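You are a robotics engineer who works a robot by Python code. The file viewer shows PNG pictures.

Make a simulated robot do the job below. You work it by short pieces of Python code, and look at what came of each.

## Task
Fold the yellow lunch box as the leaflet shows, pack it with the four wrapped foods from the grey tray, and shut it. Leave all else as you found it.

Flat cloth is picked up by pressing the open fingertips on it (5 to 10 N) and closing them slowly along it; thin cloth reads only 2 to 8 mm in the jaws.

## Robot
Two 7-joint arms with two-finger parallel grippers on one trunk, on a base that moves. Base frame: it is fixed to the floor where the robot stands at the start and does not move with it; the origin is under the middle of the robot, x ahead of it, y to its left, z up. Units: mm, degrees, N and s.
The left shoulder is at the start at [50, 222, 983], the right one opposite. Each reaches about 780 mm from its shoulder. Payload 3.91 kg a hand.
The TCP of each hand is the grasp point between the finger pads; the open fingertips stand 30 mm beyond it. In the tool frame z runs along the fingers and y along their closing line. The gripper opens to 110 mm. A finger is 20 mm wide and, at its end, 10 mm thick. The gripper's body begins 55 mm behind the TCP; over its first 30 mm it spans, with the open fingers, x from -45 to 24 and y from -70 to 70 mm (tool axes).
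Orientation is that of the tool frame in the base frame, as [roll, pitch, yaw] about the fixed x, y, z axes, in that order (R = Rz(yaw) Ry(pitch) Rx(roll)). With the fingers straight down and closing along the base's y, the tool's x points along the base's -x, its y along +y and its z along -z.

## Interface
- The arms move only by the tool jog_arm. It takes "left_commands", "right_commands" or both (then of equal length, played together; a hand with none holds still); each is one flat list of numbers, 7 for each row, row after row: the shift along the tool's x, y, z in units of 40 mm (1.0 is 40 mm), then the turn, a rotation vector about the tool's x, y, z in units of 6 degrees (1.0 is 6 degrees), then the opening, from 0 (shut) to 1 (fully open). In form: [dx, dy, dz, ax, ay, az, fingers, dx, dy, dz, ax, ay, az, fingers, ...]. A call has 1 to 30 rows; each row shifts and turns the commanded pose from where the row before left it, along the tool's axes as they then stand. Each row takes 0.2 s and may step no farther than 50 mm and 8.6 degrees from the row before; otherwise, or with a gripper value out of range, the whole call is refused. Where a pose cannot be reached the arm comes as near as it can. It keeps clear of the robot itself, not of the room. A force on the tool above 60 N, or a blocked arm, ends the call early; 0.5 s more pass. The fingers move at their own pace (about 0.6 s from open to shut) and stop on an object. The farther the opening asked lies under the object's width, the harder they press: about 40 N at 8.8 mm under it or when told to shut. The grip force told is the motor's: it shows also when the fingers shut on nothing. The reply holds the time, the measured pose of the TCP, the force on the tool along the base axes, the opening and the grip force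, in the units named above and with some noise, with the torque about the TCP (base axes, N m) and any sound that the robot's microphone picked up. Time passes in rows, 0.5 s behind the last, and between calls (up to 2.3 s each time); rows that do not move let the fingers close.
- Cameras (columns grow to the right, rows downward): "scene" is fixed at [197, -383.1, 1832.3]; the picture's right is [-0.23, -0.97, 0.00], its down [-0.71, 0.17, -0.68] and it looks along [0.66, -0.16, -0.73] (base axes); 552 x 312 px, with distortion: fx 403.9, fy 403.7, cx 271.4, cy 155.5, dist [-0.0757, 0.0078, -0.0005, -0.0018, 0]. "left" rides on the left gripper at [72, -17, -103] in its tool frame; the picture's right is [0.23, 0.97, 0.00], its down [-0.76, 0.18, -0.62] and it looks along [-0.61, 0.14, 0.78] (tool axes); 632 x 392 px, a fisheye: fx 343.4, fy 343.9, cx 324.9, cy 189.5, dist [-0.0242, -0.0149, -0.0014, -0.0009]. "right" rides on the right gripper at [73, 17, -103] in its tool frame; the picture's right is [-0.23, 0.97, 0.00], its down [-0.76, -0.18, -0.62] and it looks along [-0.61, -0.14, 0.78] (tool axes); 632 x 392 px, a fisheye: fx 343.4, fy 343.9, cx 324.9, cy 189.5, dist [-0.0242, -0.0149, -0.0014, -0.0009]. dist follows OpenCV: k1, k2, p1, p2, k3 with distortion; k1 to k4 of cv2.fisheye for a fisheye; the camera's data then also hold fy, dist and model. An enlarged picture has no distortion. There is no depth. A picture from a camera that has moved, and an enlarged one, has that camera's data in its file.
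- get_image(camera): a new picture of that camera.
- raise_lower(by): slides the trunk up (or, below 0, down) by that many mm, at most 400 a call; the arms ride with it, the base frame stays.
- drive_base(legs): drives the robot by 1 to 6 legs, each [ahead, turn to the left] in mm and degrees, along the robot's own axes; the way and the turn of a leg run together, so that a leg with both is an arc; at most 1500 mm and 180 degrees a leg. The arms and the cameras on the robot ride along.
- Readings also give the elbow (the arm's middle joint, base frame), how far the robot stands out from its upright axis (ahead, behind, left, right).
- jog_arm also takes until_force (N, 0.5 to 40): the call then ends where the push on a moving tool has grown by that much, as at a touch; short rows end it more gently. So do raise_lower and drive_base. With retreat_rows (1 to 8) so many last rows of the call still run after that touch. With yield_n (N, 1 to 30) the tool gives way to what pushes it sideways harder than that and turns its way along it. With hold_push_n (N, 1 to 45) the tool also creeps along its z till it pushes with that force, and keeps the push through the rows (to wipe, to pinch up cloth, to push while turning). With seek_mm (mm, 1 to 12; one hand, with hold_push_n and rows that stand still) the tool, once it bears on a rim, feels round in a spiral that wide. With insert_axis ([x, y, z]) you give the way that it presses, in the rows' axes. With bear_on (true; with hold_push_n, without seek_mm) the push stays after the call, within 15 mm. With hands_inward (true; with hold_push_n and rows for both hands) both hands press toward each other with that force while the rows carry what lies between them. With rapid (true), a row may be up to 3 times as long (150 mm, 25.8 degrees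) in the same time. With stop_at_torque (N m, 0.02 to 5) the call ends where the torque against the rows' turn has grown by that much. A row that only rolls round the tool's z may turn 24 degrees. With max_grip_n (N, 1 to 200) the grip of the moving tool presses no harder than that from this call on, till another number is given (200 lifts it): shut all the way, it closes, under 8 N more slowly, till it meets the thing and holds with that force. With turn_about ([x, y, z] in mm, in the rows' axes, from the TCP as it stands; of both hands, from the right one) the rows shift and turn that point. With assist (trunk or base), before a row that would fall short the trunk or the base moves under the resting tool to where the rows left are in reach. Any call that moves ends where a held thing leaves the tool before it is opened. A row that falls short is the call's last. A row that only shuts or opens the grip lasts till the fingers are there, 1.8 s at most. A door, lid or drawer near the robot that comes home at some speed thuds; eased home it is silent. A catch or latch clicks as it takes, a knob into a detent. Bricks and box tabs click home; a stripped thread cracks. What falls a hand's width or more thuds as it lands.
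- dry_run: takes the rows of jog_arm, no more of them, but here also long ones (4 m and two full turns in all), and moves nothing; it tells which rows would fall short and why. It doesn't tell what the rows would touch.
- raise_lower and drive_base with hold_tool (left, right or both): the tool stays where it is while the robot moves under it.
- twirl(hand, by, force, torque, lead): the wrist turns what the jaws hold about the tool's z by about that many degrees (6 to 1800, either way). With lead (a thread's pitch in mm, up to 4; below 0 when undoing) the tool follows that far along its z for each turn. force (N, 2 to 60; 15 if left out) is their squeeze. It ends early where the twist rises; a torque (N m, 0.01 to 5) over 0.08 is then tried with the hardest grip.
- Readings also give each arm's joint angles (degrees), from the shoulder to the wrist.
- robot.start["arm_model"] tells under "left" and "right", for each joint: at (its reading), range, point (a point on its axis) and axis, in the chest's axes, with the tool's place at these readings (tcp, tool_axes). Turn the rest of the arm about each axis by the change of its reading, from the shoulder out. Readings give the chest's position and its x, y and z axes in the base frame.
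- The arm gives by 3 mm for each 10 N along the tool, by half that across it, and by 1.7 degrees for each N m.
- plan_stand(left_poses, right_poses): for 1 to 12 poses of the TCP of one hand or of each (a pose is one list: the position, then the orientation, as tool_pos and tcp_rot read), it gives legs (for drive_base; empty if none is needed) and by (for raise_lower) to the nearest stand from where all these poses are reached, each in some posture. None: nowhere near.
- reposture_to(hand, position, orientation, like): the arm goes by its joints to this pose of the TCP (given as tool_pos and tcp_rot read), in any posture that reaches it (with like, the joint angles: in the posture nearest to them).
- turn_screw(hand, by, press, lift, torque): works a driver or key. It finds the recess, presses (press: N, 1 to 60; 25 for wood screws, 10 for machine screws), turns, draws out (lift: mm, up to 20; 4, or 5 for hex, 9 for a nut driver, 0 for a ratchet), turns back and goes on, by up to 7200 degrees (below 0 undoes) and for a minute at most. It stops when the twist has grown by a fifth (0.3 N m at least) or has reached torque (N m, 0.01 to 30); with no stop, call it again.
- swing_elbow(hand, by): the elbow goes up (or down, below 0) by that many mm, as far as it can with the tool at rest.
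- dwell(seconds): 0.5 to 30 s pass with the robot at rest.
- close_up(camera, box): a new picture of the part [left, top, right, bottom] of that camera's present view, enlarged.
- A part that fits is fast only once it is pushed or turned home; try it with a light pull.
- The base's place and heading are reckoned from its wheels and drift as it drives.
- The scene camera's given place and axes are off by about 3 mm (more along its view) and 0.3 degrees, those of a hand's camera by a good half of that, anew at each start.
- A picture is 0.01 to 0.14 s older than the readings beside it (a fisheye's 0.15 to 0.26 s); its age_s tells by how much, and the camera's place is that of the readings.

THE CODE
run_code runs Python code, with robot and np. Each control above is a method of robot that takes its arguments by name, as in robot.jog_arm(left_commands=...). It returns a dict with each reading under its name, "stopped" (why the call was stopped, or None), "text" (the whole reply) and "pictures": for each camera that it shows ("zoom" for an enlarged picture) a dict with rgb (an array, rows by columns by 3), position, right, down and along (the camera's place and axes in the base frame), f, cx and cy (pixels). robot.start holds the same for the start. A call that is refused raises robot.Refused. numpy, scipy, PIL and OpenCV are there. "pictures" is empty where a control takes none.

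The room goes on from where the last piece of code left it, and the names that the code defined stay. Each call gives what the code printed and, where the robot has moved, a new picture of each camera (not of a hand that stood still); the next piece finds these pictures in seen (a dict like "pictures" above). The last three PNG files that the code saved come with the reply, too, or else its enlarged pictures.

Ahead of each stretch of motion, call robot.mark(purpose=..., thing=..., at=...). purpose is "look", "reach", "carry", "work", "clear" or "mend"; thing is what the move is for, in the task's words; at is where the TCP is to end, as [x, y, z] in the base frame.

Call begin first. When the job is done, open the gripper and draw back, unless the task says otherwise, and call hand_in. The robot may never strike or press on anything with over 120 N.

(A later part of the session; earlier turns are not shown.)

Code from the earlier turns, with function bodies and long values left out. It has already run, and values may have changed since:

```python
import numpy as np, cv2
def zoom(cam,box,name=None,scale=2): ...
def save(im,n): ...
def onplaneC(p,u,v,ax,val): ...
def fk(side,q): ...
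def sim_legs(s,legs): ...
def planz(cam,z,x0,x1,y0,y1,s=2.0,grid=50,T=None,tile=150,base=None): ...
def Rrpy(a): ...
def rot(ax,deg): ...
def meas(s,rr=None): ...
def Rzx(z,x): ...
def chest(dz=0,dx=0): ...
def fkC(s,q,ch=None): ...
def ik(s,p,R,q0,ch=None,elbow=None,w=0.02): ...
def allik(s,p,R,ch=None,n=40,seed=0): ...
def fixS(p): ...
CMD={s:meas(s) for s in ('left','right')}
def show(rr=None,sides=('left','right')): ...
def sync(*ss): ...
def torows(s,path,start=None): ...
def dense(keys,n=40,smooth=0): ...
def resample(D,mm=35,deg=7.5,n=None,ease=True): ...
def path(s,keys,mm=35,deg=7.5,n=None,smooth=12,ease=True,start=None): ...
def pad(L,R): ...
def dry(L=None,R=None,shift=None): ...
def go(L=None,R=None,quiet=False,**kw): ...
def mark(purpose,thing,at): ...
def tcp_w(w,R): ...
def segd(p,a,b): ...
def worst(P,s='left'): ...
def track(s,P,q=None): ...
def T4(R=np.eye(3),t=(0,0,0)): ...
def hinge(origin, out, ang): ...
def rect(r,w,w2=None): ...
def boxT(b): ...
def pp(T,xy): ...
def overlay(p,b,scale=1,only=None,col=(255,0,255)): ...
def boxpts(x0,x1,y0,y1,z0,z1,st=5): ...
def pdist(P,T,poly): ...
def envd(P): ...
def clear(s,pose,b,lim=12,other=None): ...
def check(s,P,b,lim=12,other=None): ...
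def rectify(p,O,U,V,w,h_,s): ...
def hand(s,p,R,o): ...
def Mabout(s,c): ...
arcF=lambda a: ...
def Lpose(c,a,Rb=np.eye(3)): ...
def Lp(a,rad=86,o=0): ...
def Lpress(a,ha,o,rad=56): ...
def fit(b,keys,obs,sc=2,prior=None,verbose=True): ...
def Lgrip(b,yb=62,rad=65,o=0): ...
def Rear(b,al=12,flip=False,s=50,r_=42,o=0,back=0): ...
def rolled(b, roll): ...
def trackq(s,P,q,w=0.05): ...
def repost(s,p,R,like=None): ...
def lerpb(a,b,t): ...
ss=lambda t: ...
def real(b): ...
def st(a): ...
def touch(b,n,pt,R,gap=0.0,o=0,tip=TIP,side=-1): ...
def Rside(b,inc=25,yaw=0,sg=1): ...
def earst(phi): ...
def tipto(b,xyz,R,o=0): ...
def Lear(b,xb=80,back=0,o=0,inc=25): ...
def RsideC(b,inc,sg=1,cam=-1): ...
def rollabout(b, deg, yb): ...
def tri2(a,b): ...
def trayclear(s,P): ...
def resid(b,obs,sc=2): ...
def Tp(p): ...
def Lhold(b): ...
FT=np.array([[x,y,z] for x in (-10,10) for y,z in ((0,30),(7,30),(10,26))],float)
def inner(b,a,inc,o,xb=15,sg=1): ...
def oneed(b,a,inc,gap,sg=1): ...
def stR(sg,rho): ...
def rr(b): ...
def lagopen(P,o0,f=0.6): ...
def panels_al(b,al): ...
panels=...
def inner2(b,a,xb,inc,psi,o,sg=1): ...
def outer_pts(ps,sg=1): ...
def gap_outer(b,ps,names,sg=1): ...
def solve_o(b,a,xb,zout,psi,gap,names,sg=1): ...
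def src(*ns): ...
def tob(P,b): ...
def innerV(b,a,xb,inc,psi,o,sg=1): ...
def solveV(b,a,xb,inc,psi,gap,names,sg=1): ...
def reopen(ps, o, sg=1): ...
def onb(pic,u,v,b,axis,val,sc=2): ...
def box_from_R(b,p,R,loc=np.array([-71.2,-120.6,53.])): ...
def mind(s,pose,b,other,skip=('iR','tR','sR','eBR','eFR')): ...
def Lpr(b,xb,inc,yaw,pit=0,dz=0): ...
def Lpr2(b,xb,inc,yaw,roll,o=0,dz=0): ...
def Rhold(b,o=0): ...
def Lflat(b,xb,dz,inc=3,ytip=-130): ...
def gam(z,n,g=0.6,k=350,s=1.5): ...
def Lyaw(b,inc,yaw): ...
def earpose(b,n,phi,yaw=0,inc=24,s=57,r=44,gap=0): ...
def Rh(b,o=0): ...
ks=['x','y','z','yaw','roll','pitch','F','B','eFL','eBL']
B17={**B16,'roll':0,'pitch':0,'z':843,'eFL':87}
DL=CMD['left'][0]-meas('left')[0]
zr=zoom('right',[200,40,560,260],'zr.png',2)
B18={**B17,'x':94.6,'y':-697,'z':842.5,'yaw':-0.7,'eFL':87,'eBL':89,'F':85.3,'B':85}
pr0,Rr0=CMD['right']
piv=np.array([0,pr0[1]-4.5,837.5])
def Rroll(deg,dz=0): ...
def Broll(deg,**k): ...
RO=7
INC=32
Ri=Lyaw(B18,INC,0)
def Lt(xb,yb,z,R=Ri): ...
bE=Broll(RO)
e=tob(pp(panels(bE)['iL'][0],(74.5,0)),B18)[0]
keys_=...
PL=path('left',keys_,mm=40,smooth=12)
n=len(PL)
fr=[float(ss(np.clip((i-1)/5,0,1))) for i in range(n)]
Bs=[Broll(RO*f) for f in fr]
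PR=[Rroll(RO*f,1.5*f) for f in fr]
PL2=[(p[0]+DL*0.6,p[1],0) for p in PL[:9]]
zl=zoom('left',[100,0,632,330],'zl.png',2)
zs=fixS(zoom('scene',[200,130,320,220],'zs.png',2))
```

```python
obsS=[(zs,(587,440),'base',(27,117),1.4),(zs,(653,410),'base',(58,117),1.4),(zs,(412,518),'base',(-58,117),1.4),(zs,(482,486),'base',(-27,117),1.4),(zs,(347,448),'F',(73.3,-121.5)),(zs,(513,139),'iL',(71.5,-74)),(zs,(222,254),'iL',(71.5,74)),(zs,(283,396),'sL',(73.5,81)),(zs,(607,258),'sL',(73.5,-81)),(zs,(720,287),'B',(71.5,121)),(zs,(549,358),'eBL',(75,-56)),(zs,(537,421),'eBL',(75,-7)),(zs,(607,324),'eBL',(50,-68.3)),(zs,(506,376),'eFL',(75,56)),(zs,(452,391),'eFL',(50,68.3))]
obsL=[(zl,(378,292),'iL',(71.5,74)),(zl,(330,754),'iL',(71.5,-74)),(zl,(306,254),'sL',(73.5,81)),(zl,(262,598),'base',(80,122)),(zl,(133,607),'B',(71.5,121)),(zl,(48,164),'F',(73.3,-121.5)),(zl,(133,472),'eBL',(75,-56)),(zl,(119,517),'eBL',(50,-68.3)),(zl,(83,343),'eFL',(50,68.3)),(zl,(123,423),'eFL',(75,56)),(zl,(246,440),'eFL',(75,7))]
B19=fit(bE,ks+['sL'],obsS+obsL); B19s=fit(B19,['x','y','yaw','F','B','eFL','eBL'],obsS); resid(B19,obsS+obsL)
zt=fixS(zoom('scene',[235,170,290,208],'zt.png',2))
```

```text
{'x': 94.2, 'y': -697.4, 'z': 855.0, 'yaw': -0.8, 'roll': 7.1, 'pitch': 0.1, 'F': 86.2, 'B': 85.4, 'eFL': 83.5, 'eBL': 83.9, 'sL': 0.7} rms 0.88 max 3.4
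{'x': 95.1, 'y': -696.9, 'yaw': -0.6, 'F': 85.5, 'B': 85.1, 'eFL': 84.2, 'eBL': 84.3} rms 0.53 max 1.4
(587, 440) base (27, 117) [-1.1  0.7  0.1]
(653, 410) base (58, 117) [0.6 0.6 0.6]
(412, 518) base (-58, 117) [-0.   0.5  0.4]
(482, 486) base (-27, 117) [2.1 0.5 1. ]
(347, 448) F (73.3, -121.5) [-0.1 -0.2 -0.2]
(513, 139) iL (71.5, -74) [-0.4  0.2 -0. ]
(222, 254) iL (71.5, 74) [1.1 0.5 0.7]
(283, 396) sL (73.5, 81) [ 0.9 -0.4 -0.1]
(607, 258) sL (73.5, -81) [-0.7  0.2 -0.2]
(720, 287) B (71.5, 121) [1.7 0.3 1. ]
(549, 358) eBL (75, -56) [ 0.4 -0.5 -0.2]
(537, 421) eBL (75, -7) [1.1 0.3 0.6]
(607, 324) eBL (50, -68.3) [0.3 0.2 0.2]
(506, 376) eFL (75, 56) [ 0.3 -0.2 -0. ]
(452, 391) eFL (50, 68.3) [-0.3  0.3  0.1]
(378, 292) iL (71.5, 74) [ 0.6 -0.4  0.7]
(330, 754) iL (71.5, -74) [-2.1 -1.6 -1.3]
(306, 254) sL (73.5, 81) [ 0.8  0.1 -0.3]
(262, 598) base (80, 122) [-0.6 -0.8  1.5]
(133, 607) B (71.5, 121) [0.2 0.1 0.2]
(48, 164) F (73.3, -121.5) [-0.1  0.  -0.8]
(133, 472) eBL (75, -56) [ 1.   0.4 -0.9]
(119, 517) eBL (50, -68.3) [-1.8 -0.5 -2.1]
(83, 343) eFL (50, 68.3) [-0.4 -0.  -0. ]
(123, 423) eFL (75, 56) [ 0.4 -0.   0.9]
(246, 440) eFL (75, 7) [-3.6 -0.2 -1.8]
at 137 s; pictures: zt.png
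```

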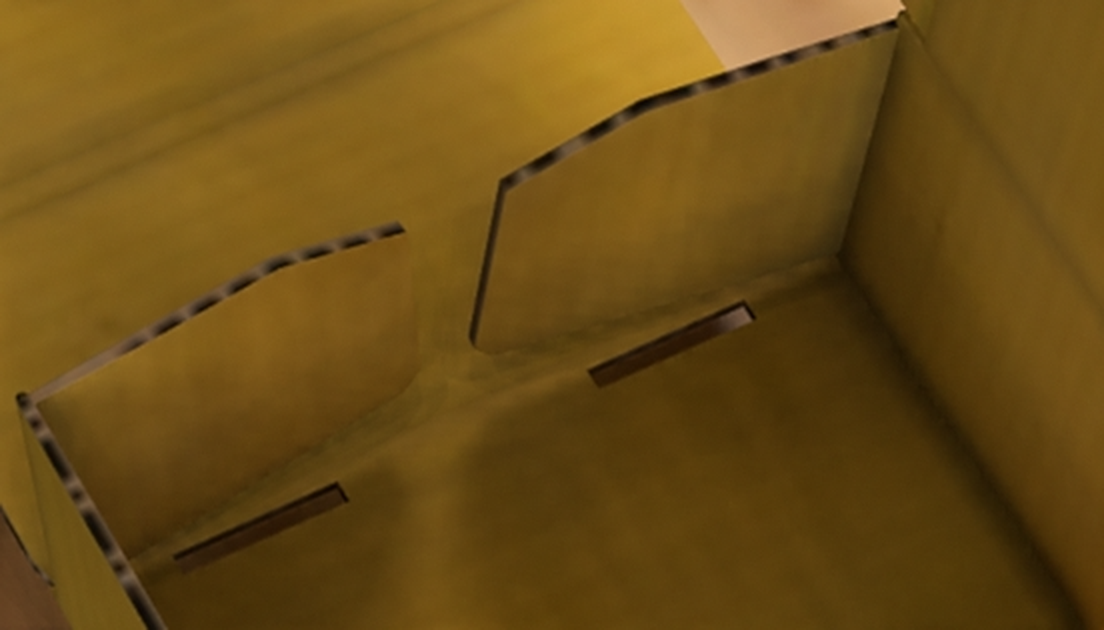

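```python
B18={**B18,'x':94.4,'y':-696.3,'z':840.3,'yaw':-0.7,'F':85.7,'B':85.2,'eFL':84,'eBL':84}
print(Broll(7.1)['z'],Broll(7.1)['y'])
DL=(CMD['left'][0]-meas('left')[0])*0.5; print(DL)
XB=6
def stL(sg,rho,ro=0):
    e_=float(np.interp(sg,[50,90],[84,90])); return Broll(ro,sL=sg,rL=rho,alL=min(rho,84),eFL=e_,eBL=e_)
def innerL(b,a,inc,o,xb=XB):
    R=rot('z',b['yaw'])@RsideC(b,inc,-1); return touch(b,'iL',(a,-xb),R,o=o,tip=(FT+[0,o/2,0])*[1,-1,1]) if o>0 else touch(b,'iL',(a,-xb),R)
def innerL2(b,a,inc,o,xb=XB):   # a = place of the inner finger's pad edge
    R=rot('z',b['yaw'])@RsideC(b,inc,-1); T=panels(b)['iL'][0]; nrm=T[:3,2]; c=pp(T,(a,-xb))[0]-nrm*1.3; ctr=np.array([0,-o/2,30.])
    tip=(FT+[0,o/2,0])*[1,-1,1]; sup=(((tip-ctr)@R.T)@nrm).max(); return (c-nrm*sup-R@ctr,R,o)
PL=[];Bs=[];PR=[]
b=stL(0,0,7.1); ps=innerL2(b,58,32,0); PL.append((ps[0]+[0,6,-15],ps[1],0)); Bs.append(b); PR.append(Rroll(7,1.5))
for w,ro,rho,a in [(9,7,0,54),(17,6.5,1,52),(26,5.3,1,52),(36,3.8,2,52),(46,2.2,2,52),(56,0.8,3,52),(66,0,3,52),(75,0,4,52),(83,0,5,52),(89,0,8,52)]:
    b=stL(w-ro,rho,ro); PL.append(innerL2(b,a,32,0)); Bs.append(b); PR.append(Rroll(ro,1.5*min(1,ro/3)+0.3))
for rho,inc,a,o in [(18,33,51,5),(29,35,50,18),(40,39,50,32),(51,44,50,44)]:
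    b=stL(90,rho); PL.append(innerL2(b,a,inc,o)); Bs.append(b); PR.append(PR[-1])
check('left',PL,Bs,8,other=PR); print([round(min(v[:,2].min() for v in hand('left',*p).values())-840) for p in PL[:3]]); print(np.round([p[0] for p in PL]))
t=dry(L=PL,R=PR)
```

```text
855.8119853309317 -697.2623417953712
[-0.3 -2.  -1.5]
1 [ 104. -414.  896.] f+/iL:4 f-/iL:0
2 [ 104. -419.  913.] f+/iL:7 f-/iL:0
3 [ 104. -424.  928.] f-/iL:0
4 [ 104. -435.  943.] f-/iL:1
5 [ 103. -449.  956.] f-/iL:0
6 [ 103. -468.  966.] f-/iL:1
7 [ 103. -489.  975.] f+/iL:7 f-/iL:1
8 [ 103. -511.  983.] f+/iL:6 f-/iL:1
9 [ 102. -531.  987.] f+/iL:5 f-/iL:0
10 [ 102. -548.  988.] f+/iL:4 f-/iL:0
11 [ 102. -560.  984.] f+/iL:4 f-/iL:1
12 [ 102. -568.  974.] f+/iL:4 f-/iL:1
13 [ 102. -574.  964.] f+/iL:1 f-/iL:1
14 [ 102. -578.  955.] f+/eBL:7 f+/sL:2 f+/tL:1 f+/iL:1 f-/iL:1
[7, 25, 42]
[[ 104. -404.  877.]
 [ 104. -414.  896.]
 [ 104. -419.  913.]
 [ 104. -424.  928.]
 [ 104. -435.  943.]
 [ 103. -449.  956.]
 [ 103. -468.  966.]
 [ 103. -489.  975.]
 [ 103. -511.  983.]
 [ 102. -531.  987.]
 [ 102. -548.  988.]
 [ 102. -560.  984.]
 [ 102. -568.  974.]
 [ 102. -574.  964.]
 [ 102. -578.  955.]]
dry: every row is in reach
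at 137 s; pictures: scene
```

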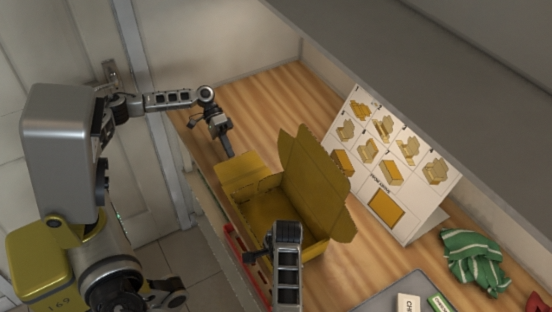

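```python
PL=PL[:11];Bs=Bs[:11];PR=PR[:11]
for rho,inc,a,o in [(18,34,51,6),(29,39,50,24),(40,45,50,46),(51,50,50,65)]:
    b=stL(90,rho); PL.append(innerL2(b,a,inc,o)); Bs.append(b); PR.append(PR[-1])
check('left',PL[10:],Bs[10:],8)
P1=lagopen([(p[0]+DL,p[1],p[2]) for p in PL],0); P1[0]=(P1[0][0]+[0,0,2],P1[0][1],0)
mark('work','lunch box left side wall',P1[-1][0]); go(L=P1,R=PR+[PR[-1]])
zl=zoom('left',[100,0,560,260],'zl.png',2); zs=fixS(zoom('scene',[220,150,310,220],'zs.png',2)); save(overlay(zl,Bs[-1],2),'o.png')
```

```text
0 [ 102. -548.  988.] f+/iL:4 f-/iL:0
1 [ 102. -560.  984.] f+/iL:5 f-/iL:0
2 [ 102. -567.  974.] f+/iL:7 f-/iL:1
3 [ 102. -570.  963.] f+/sL:7 f+/tL:6 f+/iL:6 f-/iL:1
4 [ 102. -571.  952.] f+/sL:7 f-/iL:1
t 140.6 stopped None
L p [ 102.2 -574.4  949.2] err [ 0.6 -1.3 -1.8] [ 0.5  0.3 -0. ] F [ 0.6 -0.3  2.6] T [-0.13, -0.02, -0.01] open 64.7 0.6 
   q [94, 35, -90, 89, 120, -62, 45] elbow [ -88. -238. 1082.]
R p [  27.5 -814.7  890.8] err [-1.9  2.   1.6] [-0.2 -0.8 -0.6] F [-0.3 -1.4  1.5] T [-0.01, -0.45, -0.16] open 8.8 40.2 
   q [92, 51, -89, 113, -88, 92, -116] elbow [ -120. -1059.  1076.]
  > left joints allow a turn about the tool's z of: [220.0, -150.0]
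  > right joints allow a turn about the tool's z of: [290.0, -50.0]
  > stops so far: 1, the hardest at 67 N
at 141 s; pictures: scene, right, left, zl.png, zs.png, o.png
```

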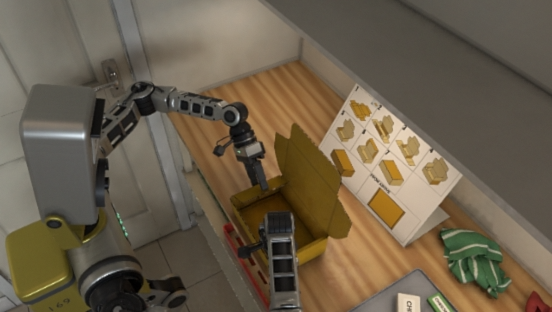

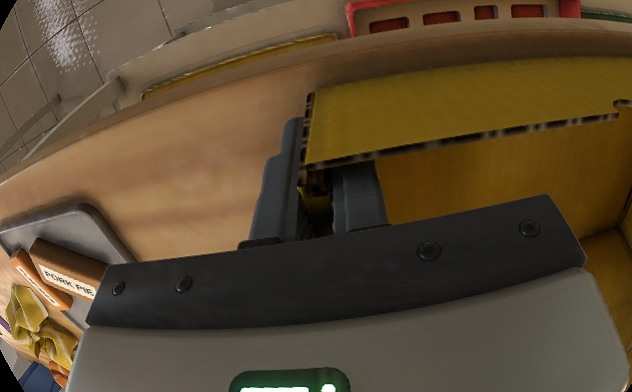

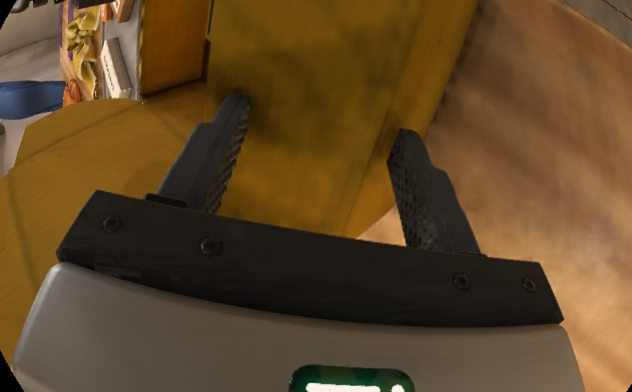

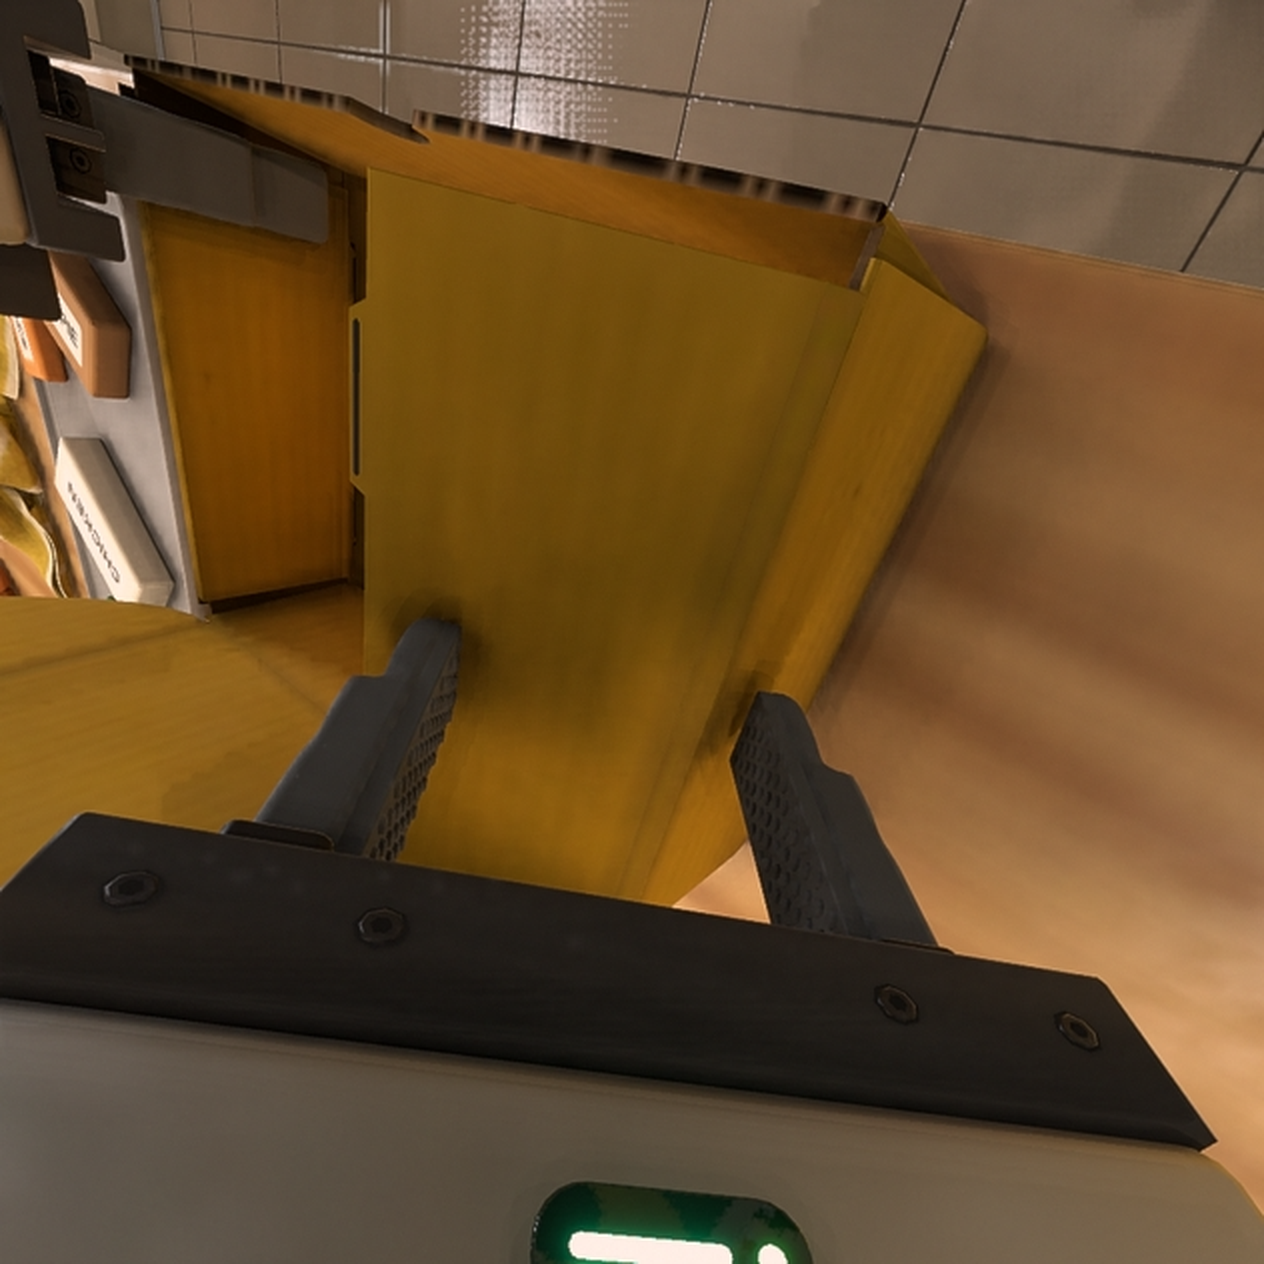

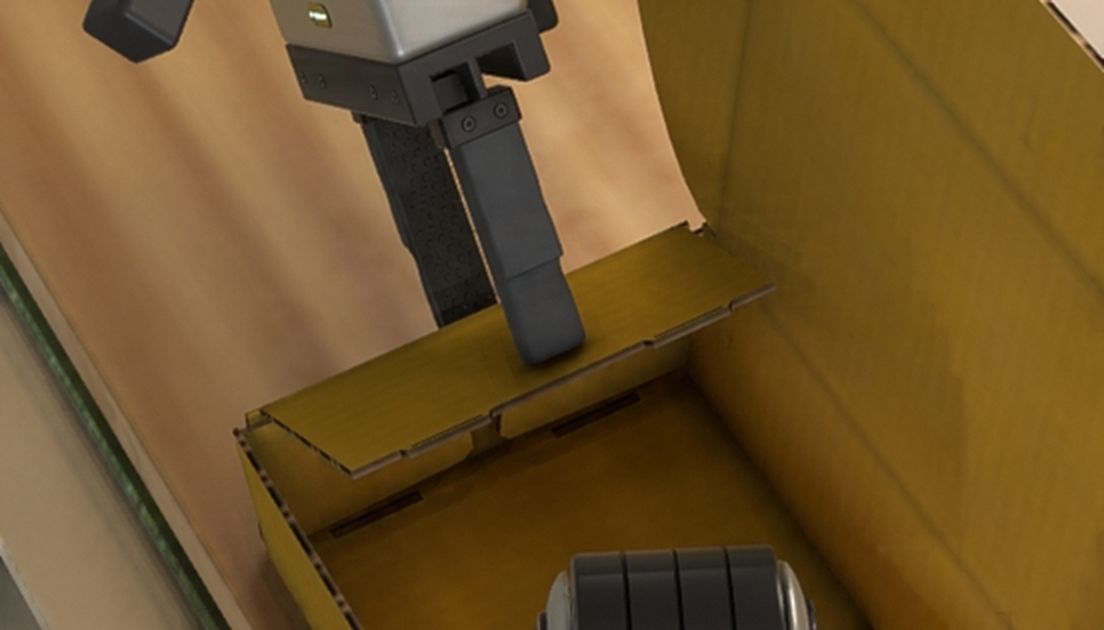

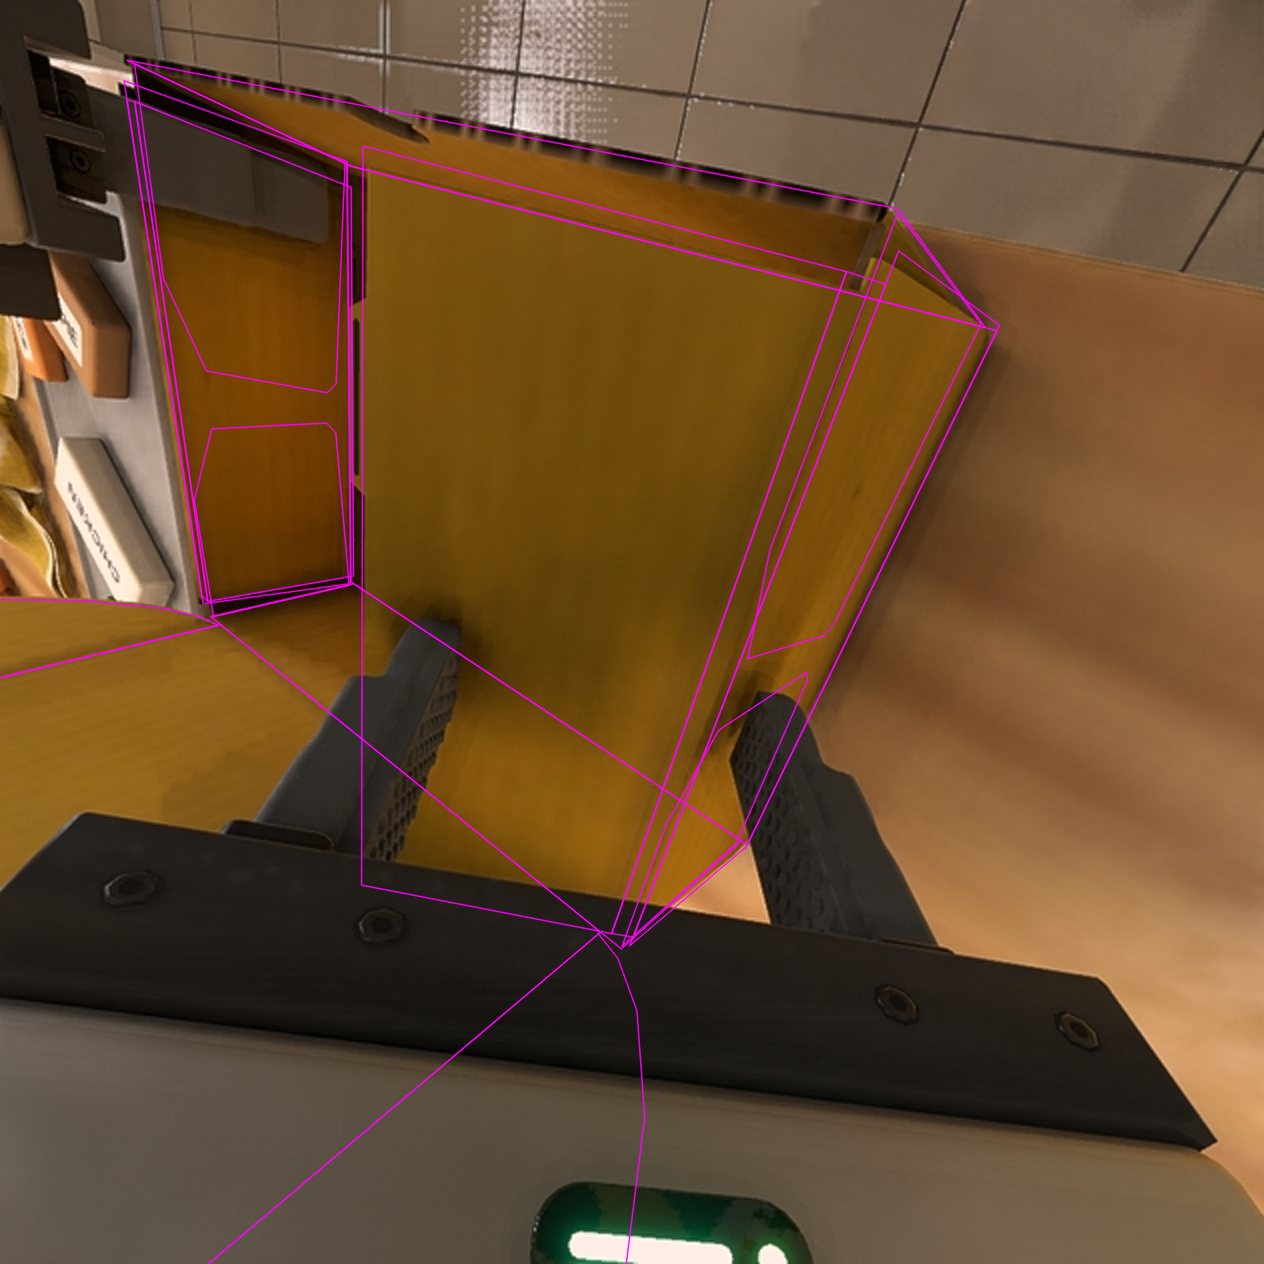

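```python
obsL=[(zl,(368,169),'iL',(71.5,74),-1.3),(zl,(366,302),'iL',(71.5,58),-1.3),(zl,(365,492),'iL',(71.5,27),-1.3),(zl,(860,294),'tL',(0,77),-1.3),(zl,(875,259),'sL',(73.5,81),-1.3),(zl,(986,331),'sL',(0,81),-1.3),(zl,(742,845),'sL',(0,-81),-1.3),(zl,(884,210),'F',(73.3,-121.5)),(zl,(126,60),'F',(73.3,121.5)),(zl,(350,583),'base',(79,-116),1.3),(zl,(660,902),'sL',((73.5,-81),(73.5,81)),-1.3)]
obsS=[(zs,(333,533),'base',(-58,117),1.4),(zs,(423,495),'base',(-27,117),1.4),(zs,(555,434),'base',(27,117),1.4),(zs,(638,396),'base',(58,117),1.4),(zs,(237,431),'F',(73.3,-121.5)),(zs,(353,474),'iL',(71.5,74)),(zs,(773,288),'iL',(71.5,-74)),(zs,(246,414),'sL',(73.5,81)),(zs,(686,224),'sL',(73.5,-81))]
b=stL(90,55); b['alL']=53
B20=fit(b,['x','y','z','yaw','sL','rL','F'],obsL); B20s=fit(B20,['x','y','z','yaw','sL','rL','F'],obsL+obsS)
p,R=meas('left'); o=64.7
print('inner pad edge',tob(p+R@np.array([0,-o/2,30]),B20),'outer',tob(p+R@np.array([0,o/2,30]),B20))
T=panels(B20)['iL'][0]; print('on panel',((FT+[0,o/2,0])*[1,-1,1]@R.T+p-T[:3,3])@T[:3,:3])
```

```text
{'x': 95.8, 'y': -699.6, 'z': 840.0, 'yaw': -0.7, 'sL': 89.0, 'rL': 57.3, 'F': 84.6} rms 1.07 max 4.2
{'x': 95.4, 'y': -698.1, 'z': 841.7, 'yaw': -0.8, 'sL': 89.5, 'rL': 58.7, 'F': 85.2} rms 0.97 max 4.0
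inner pad edge [[  4.9  81.2 106.6]] outer [[  4.7 131.1  65.5]]
on panel [[ 48.7 -14.9  -2.5]
 [ 55.6 -14.9  -3.3]
 [ 58.2 -14.9  -7.5]
 [ 48.7   5.1  -2.6]
 [ 55.7   5.1  -3.4]
 [ 58.2   5.1  -7.6]]
at 141 s; pictures: none, as the robot has not moved
```

```python
B18={**B18,'x':95.6,'y':-699,'z':840.8,'yaw':-0.75,'F':85}
DL=(CMD['left'][0]-meas('left')[0])*0.6; print(DL)
def solveL(b,a,inc,gap):
    for o in np.arange(90,4,-0.25):
        ps=innerL2(b,a,inc,o); yo=tob(ps[0]+ps[1]@np.array([0,o/2,30]),b)[0][1]
        if yo<=125.5+gap: return ps
PL=[];Bs=[]
for rho,inc,gap in [(67,55,4),(78,61,3.5),(89,67,3),(100,73,2.5),(112,79,2),(124,84,1.5),(136,88,1),(147,90,0.5),(157,90,0.3),(166,90,0),(173,90,0),(179,90,0)]:
    b=stL(90,rho); ps=solveL(b,49.5,inc,gap); PL.append(ps); Bs.append(b); print(rho,np.round(ps[0],1),ps[2])
check('left',PL,Bs,6,other=(*CMD['right'],9))
```

```text
[-0.3  0.8  1.1]
67 [ 103.2 -580.6  942.2] 68.75
78 [ 103.1 -585.2  937. ] 67.75
89 [ 103.  -589.1  932. ] 65.25
100 [ 103.  -592.   927.3] 61.75
112 [ 103.  -594.   921.7] 57.0
124 [ 103.  -594.5  915.5] 51.25
136 [ 103.  -593.6  909.5] 44.0
147 [ 103.  -591.3  904.2] 36.25
157 [ 103.1 -587.6  899.9] 28.5
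166 [ 103.1 -584.1  897.3] 21.0
173 [ 103.1 -581.2  896. ] 15.0
179 [ 103.2 -578.6  895.5] 9.75
0 [ 103. -581.  942.] f+/sL:5 f-/iL:1
1 [ 103. -585.  937.] f+/sL:5 f-/iL:1
2 [ 103. -589.  932.] f+/sL:4 f-/iL:1
3 [ 103. -592.  927.] f+/sL:4 f-/iL:1
4 [ 103. -594.  922.] f+/sL:3 f-/iL:1
5 [ 103. -594.  916.] f+/eBL:6 f+/sL:3 f-/iL:1
6 [ 103. -594.  909.] f+/eBL:5 f+/sL:2 f+/tL:4 f-/iL:1
7 [ 103. -591.  904.] f+/eBL:5 f+/sL:2 f+/tL:2 f-/iL:1
8 [ 103. -588.  900.] f+/eFL:6 f+/eBL:5 f+/sL:1 f+/tL:2 f-/iL:1
9 [ 103. -584.  897.] f+/eFL:5 f+/eBL:4 f+/sL:1 f+/tL:1 f-/iL:1
10 [ 103. -581.  896.] f+/eFL:5 f+/eBL:4 f+/sL:1 f+/tL:2 f-/iL:1
11 [ 103. -579.  896.] f+/eFL:5 f+/eBL:4 f+/sL:1 f+/tL:2 f-/eBL:5 f-/tL:3 f-/iL:1
at 141 s; pictures: none, as the robot has not moved
```

```python
P1=lagopen([(p[0]+DL,p[1],p[2]) for p in PL],65); P1[-1]=(P1[-1][0]+[0,0.3,0],P1[-1][1],7); P1.append(P1[-1])
mark('work','lunch box left side wall',P1[-1][0]); go(L=P1)
zs=fixS(zoom('scene',[225,160,300,215],'zs.png',2)); zl=zoom('left',[270,100,400,230]); gam(zl,'zl.png',.6,300)
```

```text
t 144.0 stopped None
L p [ 103.5 -576.6  898.9] err [0.6 0.9 2.3] [ 0.4 -0.2 -0.2] F [2.2 3.2 8.9] T [-0.57, 0.03, -0.08] open 10.2 14.2 
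   q [104, 14, -107, 79, 106, -80, 59] elbow [ -55. -342. 1133.]
R p [  27.3 -815.   890.6] err [-2.1  1.6  1.4] [-0.2 -0.5 -0.7] F [-0.3 -2.  -1.7] T [0.03, -0.08, -0.15] open 8.8 40.0 
   q [91, 51, -90, 113, -88, 92, -116] elbow [ -120. -1060.  1075.]
  > left joints allow a turn about the tool's z of: [230.0, -130.0]
  > stops so far: 1, the hardest at 67 N
at 144 s; pictures: scene, left, zs.png, zl.png
```

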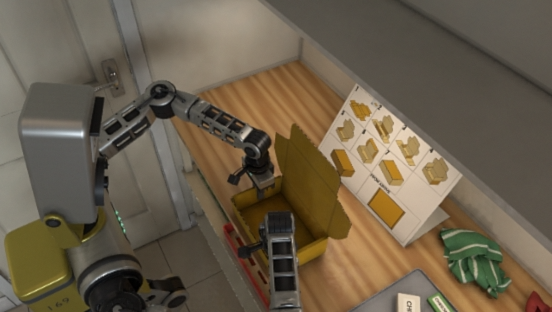

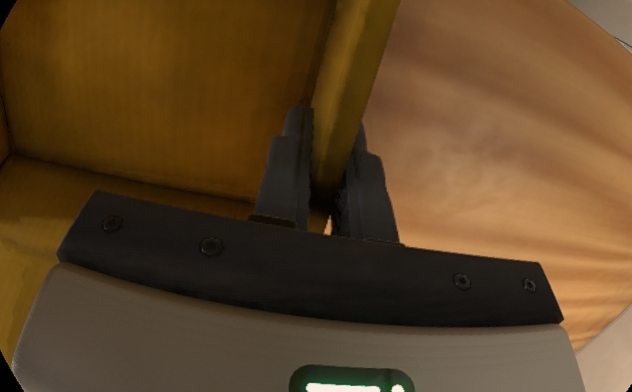

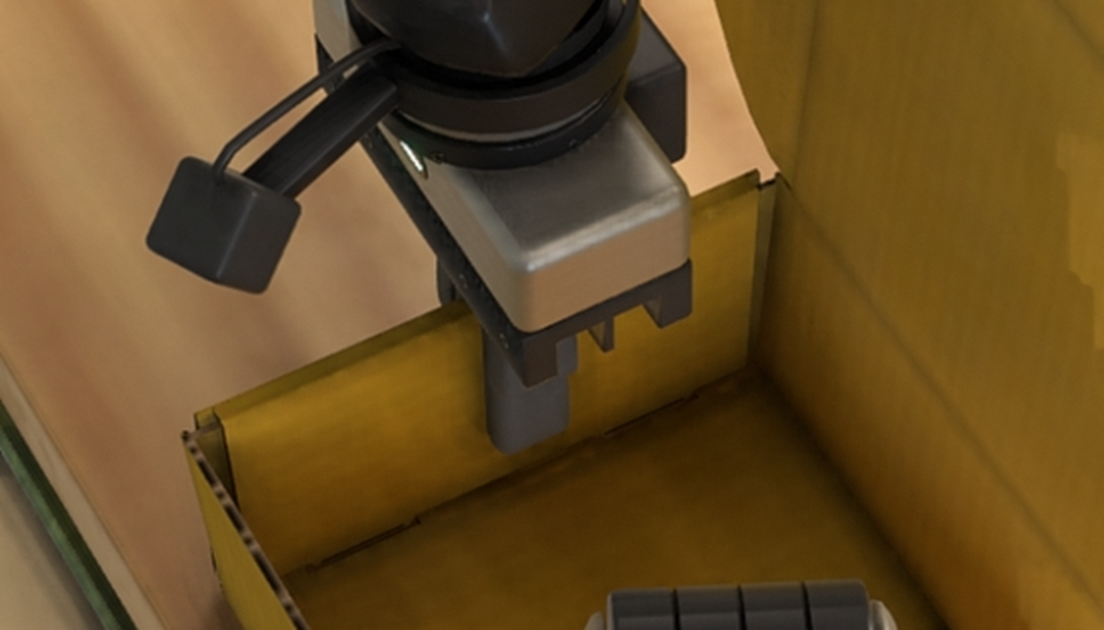

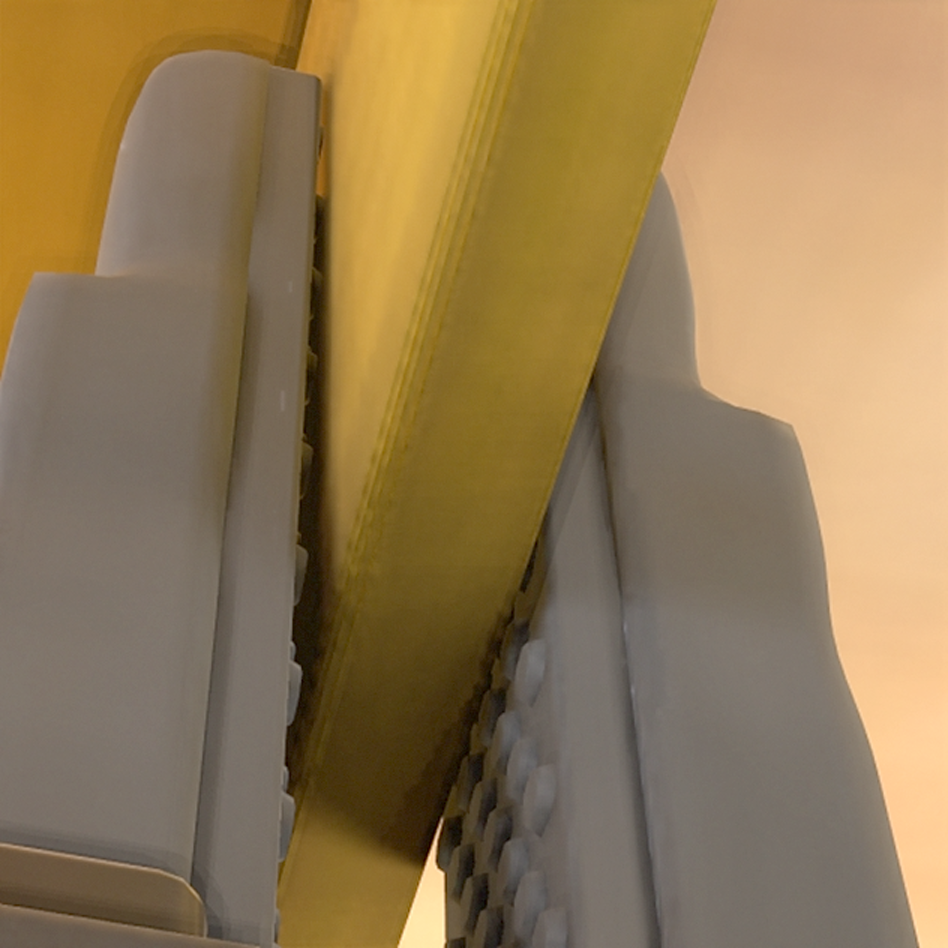

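```python
za=fixS(zoom('scene',[240,200,262,215])); gam(za,'za.png',.6,350,2)
zb=fixS(zoom('scene',[232,190,250,202])); gam(zb,'zb.png',.6,300,2)
z4=zoom('left',[270,0,370,70]); gam(z4,'z4.png',.6,320)
```

```text
at 144 s; pictures: za.png, zb.png, z4.png
```

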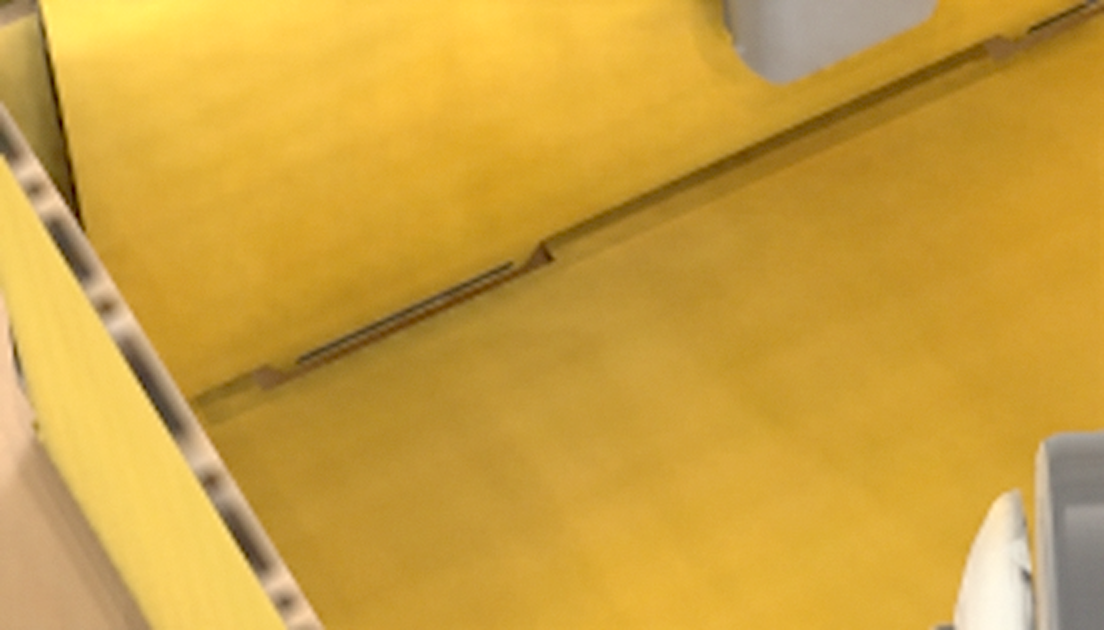

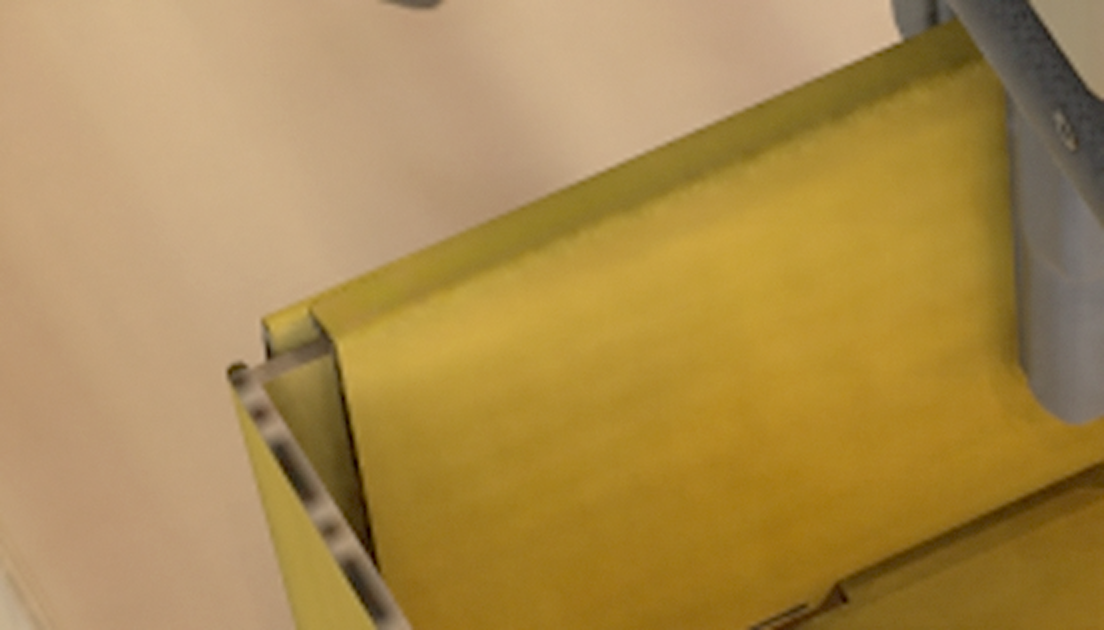

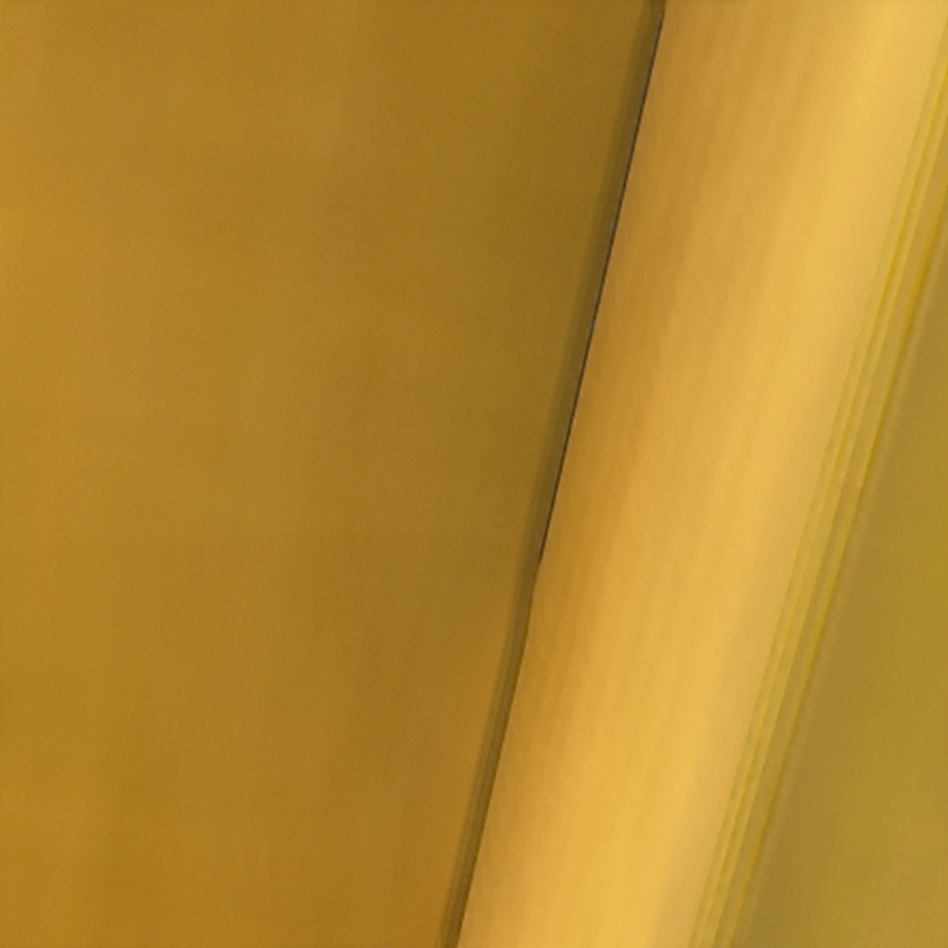

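```python
pl,Rl=CMD['left']
go(L=[(pl+[0,0.5,0],Rl,2),(pl+[0,0.5,0],Rl,2),(pl+[0,0.5,0],Rl,2),(pl+[0,0.5,0],Rl,8.2),(pl+[0,0.5,0],Rl,8.2)])
za=fixS(zoom('scene',[240,200,262,215])); gam(za,'za.png',.6,350,2)
zb=fixS(zoom('scene',[232,190,250,202])); gam(zb,'zb.png',.6,300,2)
z4=zoom('left',[270,0,370,70]); gam(z4,'z4.png',.6,320)
```

```text
t 150.2 stopped None
L p [ 103.5 -576.2  898.8] err [0.7 0.8 2.2] [ 0.6 -0.  -0.2] F [-1.1  4.1  8.9] T [-0.2, -0.05, -0.04] open 8.7 17.0 
   q [104, 14, -107, 79, 106, -80, 59] elbow [ -57. -340. 1133.]
R p [  26.2 -815.   889.5] err [-3.2  1.6  0.3] [-0.4 -0.4 -0.7] F [-0.1 -2.9  1.4] T [-0.05, -0.34, -0.15] open 8.8 40.0 
   q [91, 51, -90, 112, -88, 92, -116] elbow [ -120. -1060.  1075.]
  > left joints allow a turn about the tool's z of: [230.0, -130.0]
  > stops so far: 1, the hardest at 67 N
at 150 s; pictures: scene, za.png, zb.png, z4.png
```

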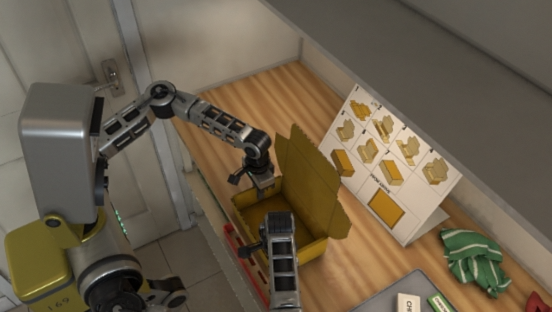

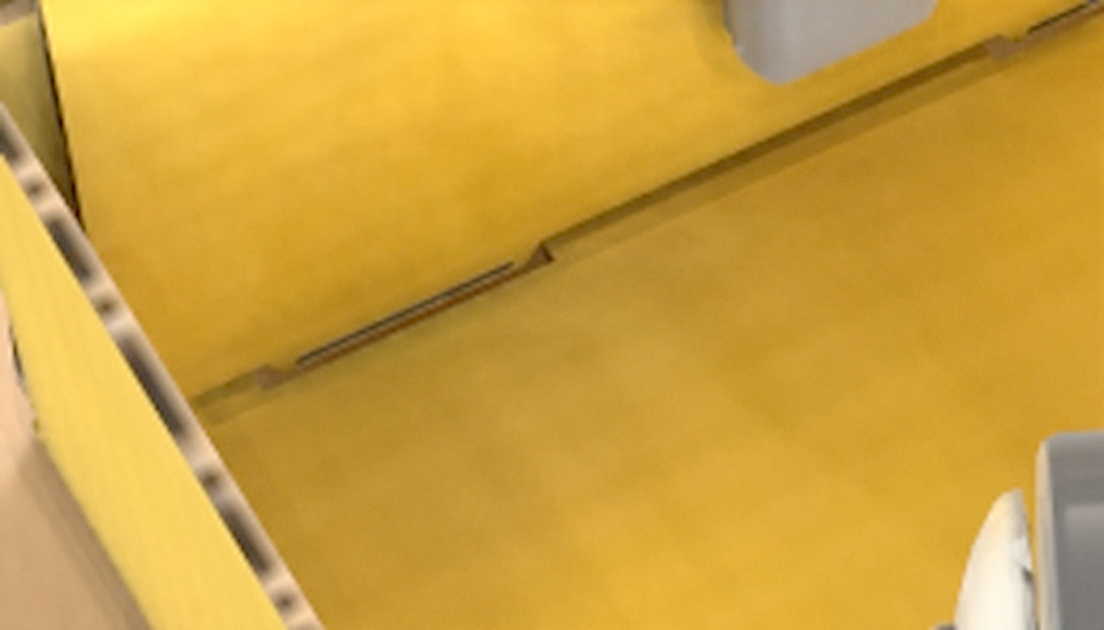

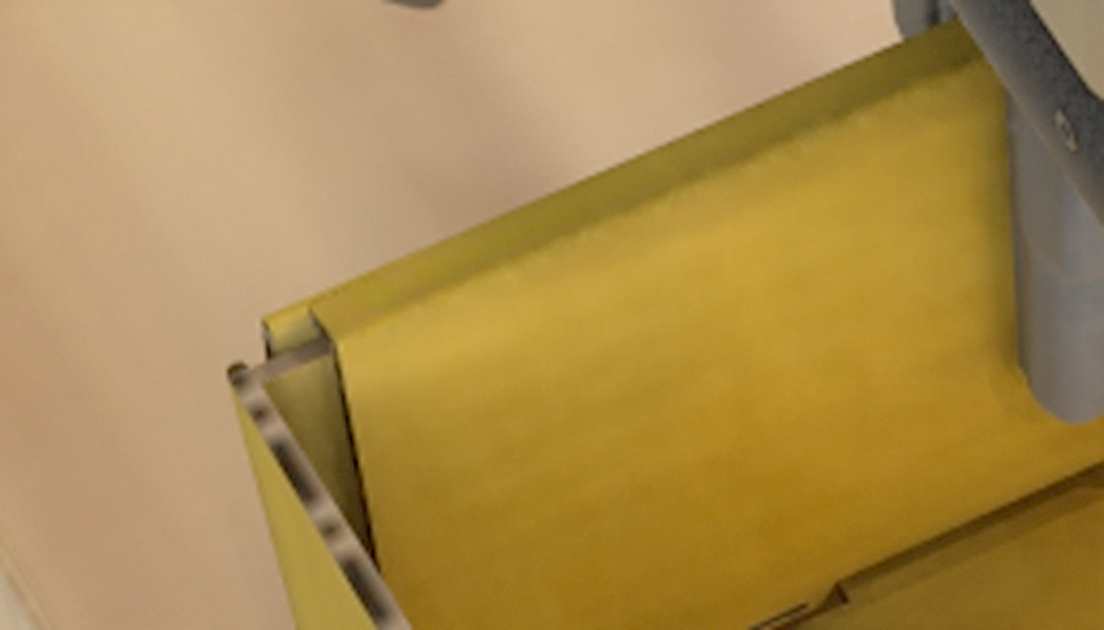

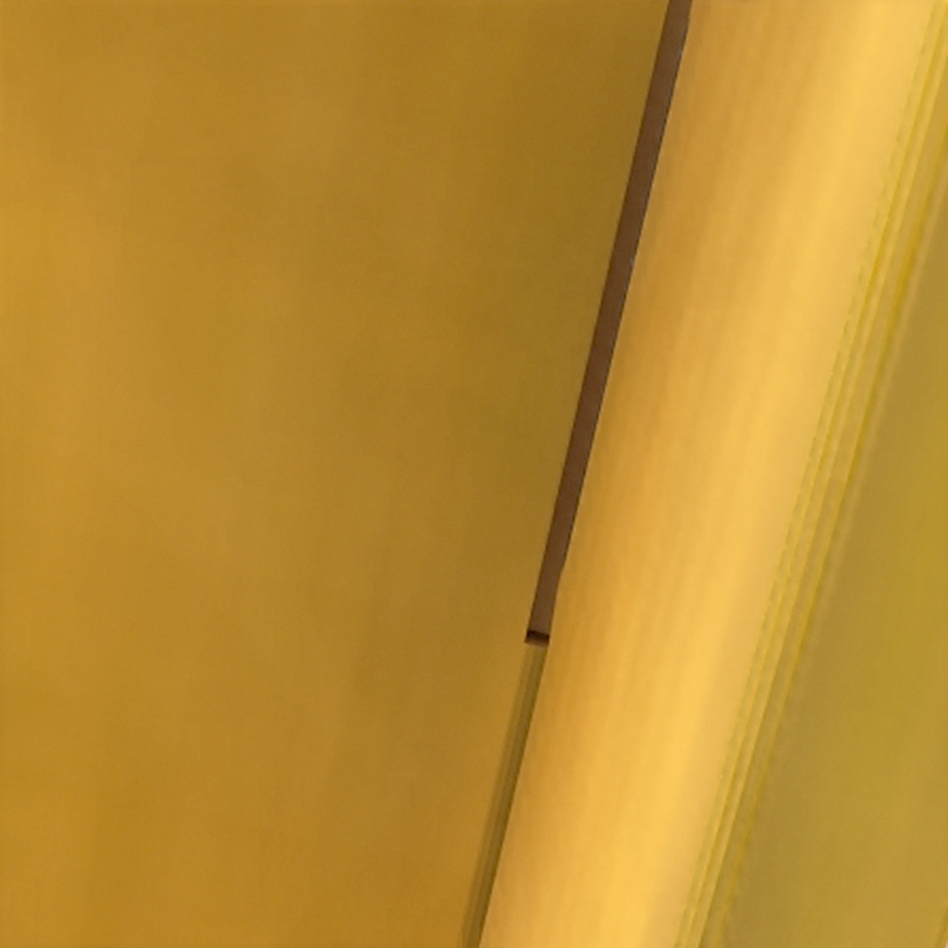

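```python
robot.get_image(camera='scene')
za=fixS(zoom('scene',[241,201,261,214])); gam(za,'za.png',.6,350,2)
zb=fixS(zoom('scene',[233,190,249,201])); gam(zb,'zb.png',.6,300,2)
zr=zoom('right',[540,90,632,260]); gam(zr,'zr.png',.7,300,1.5)
```

```text
at 150 s; pictures: za.png, zb.png, zr.png
```

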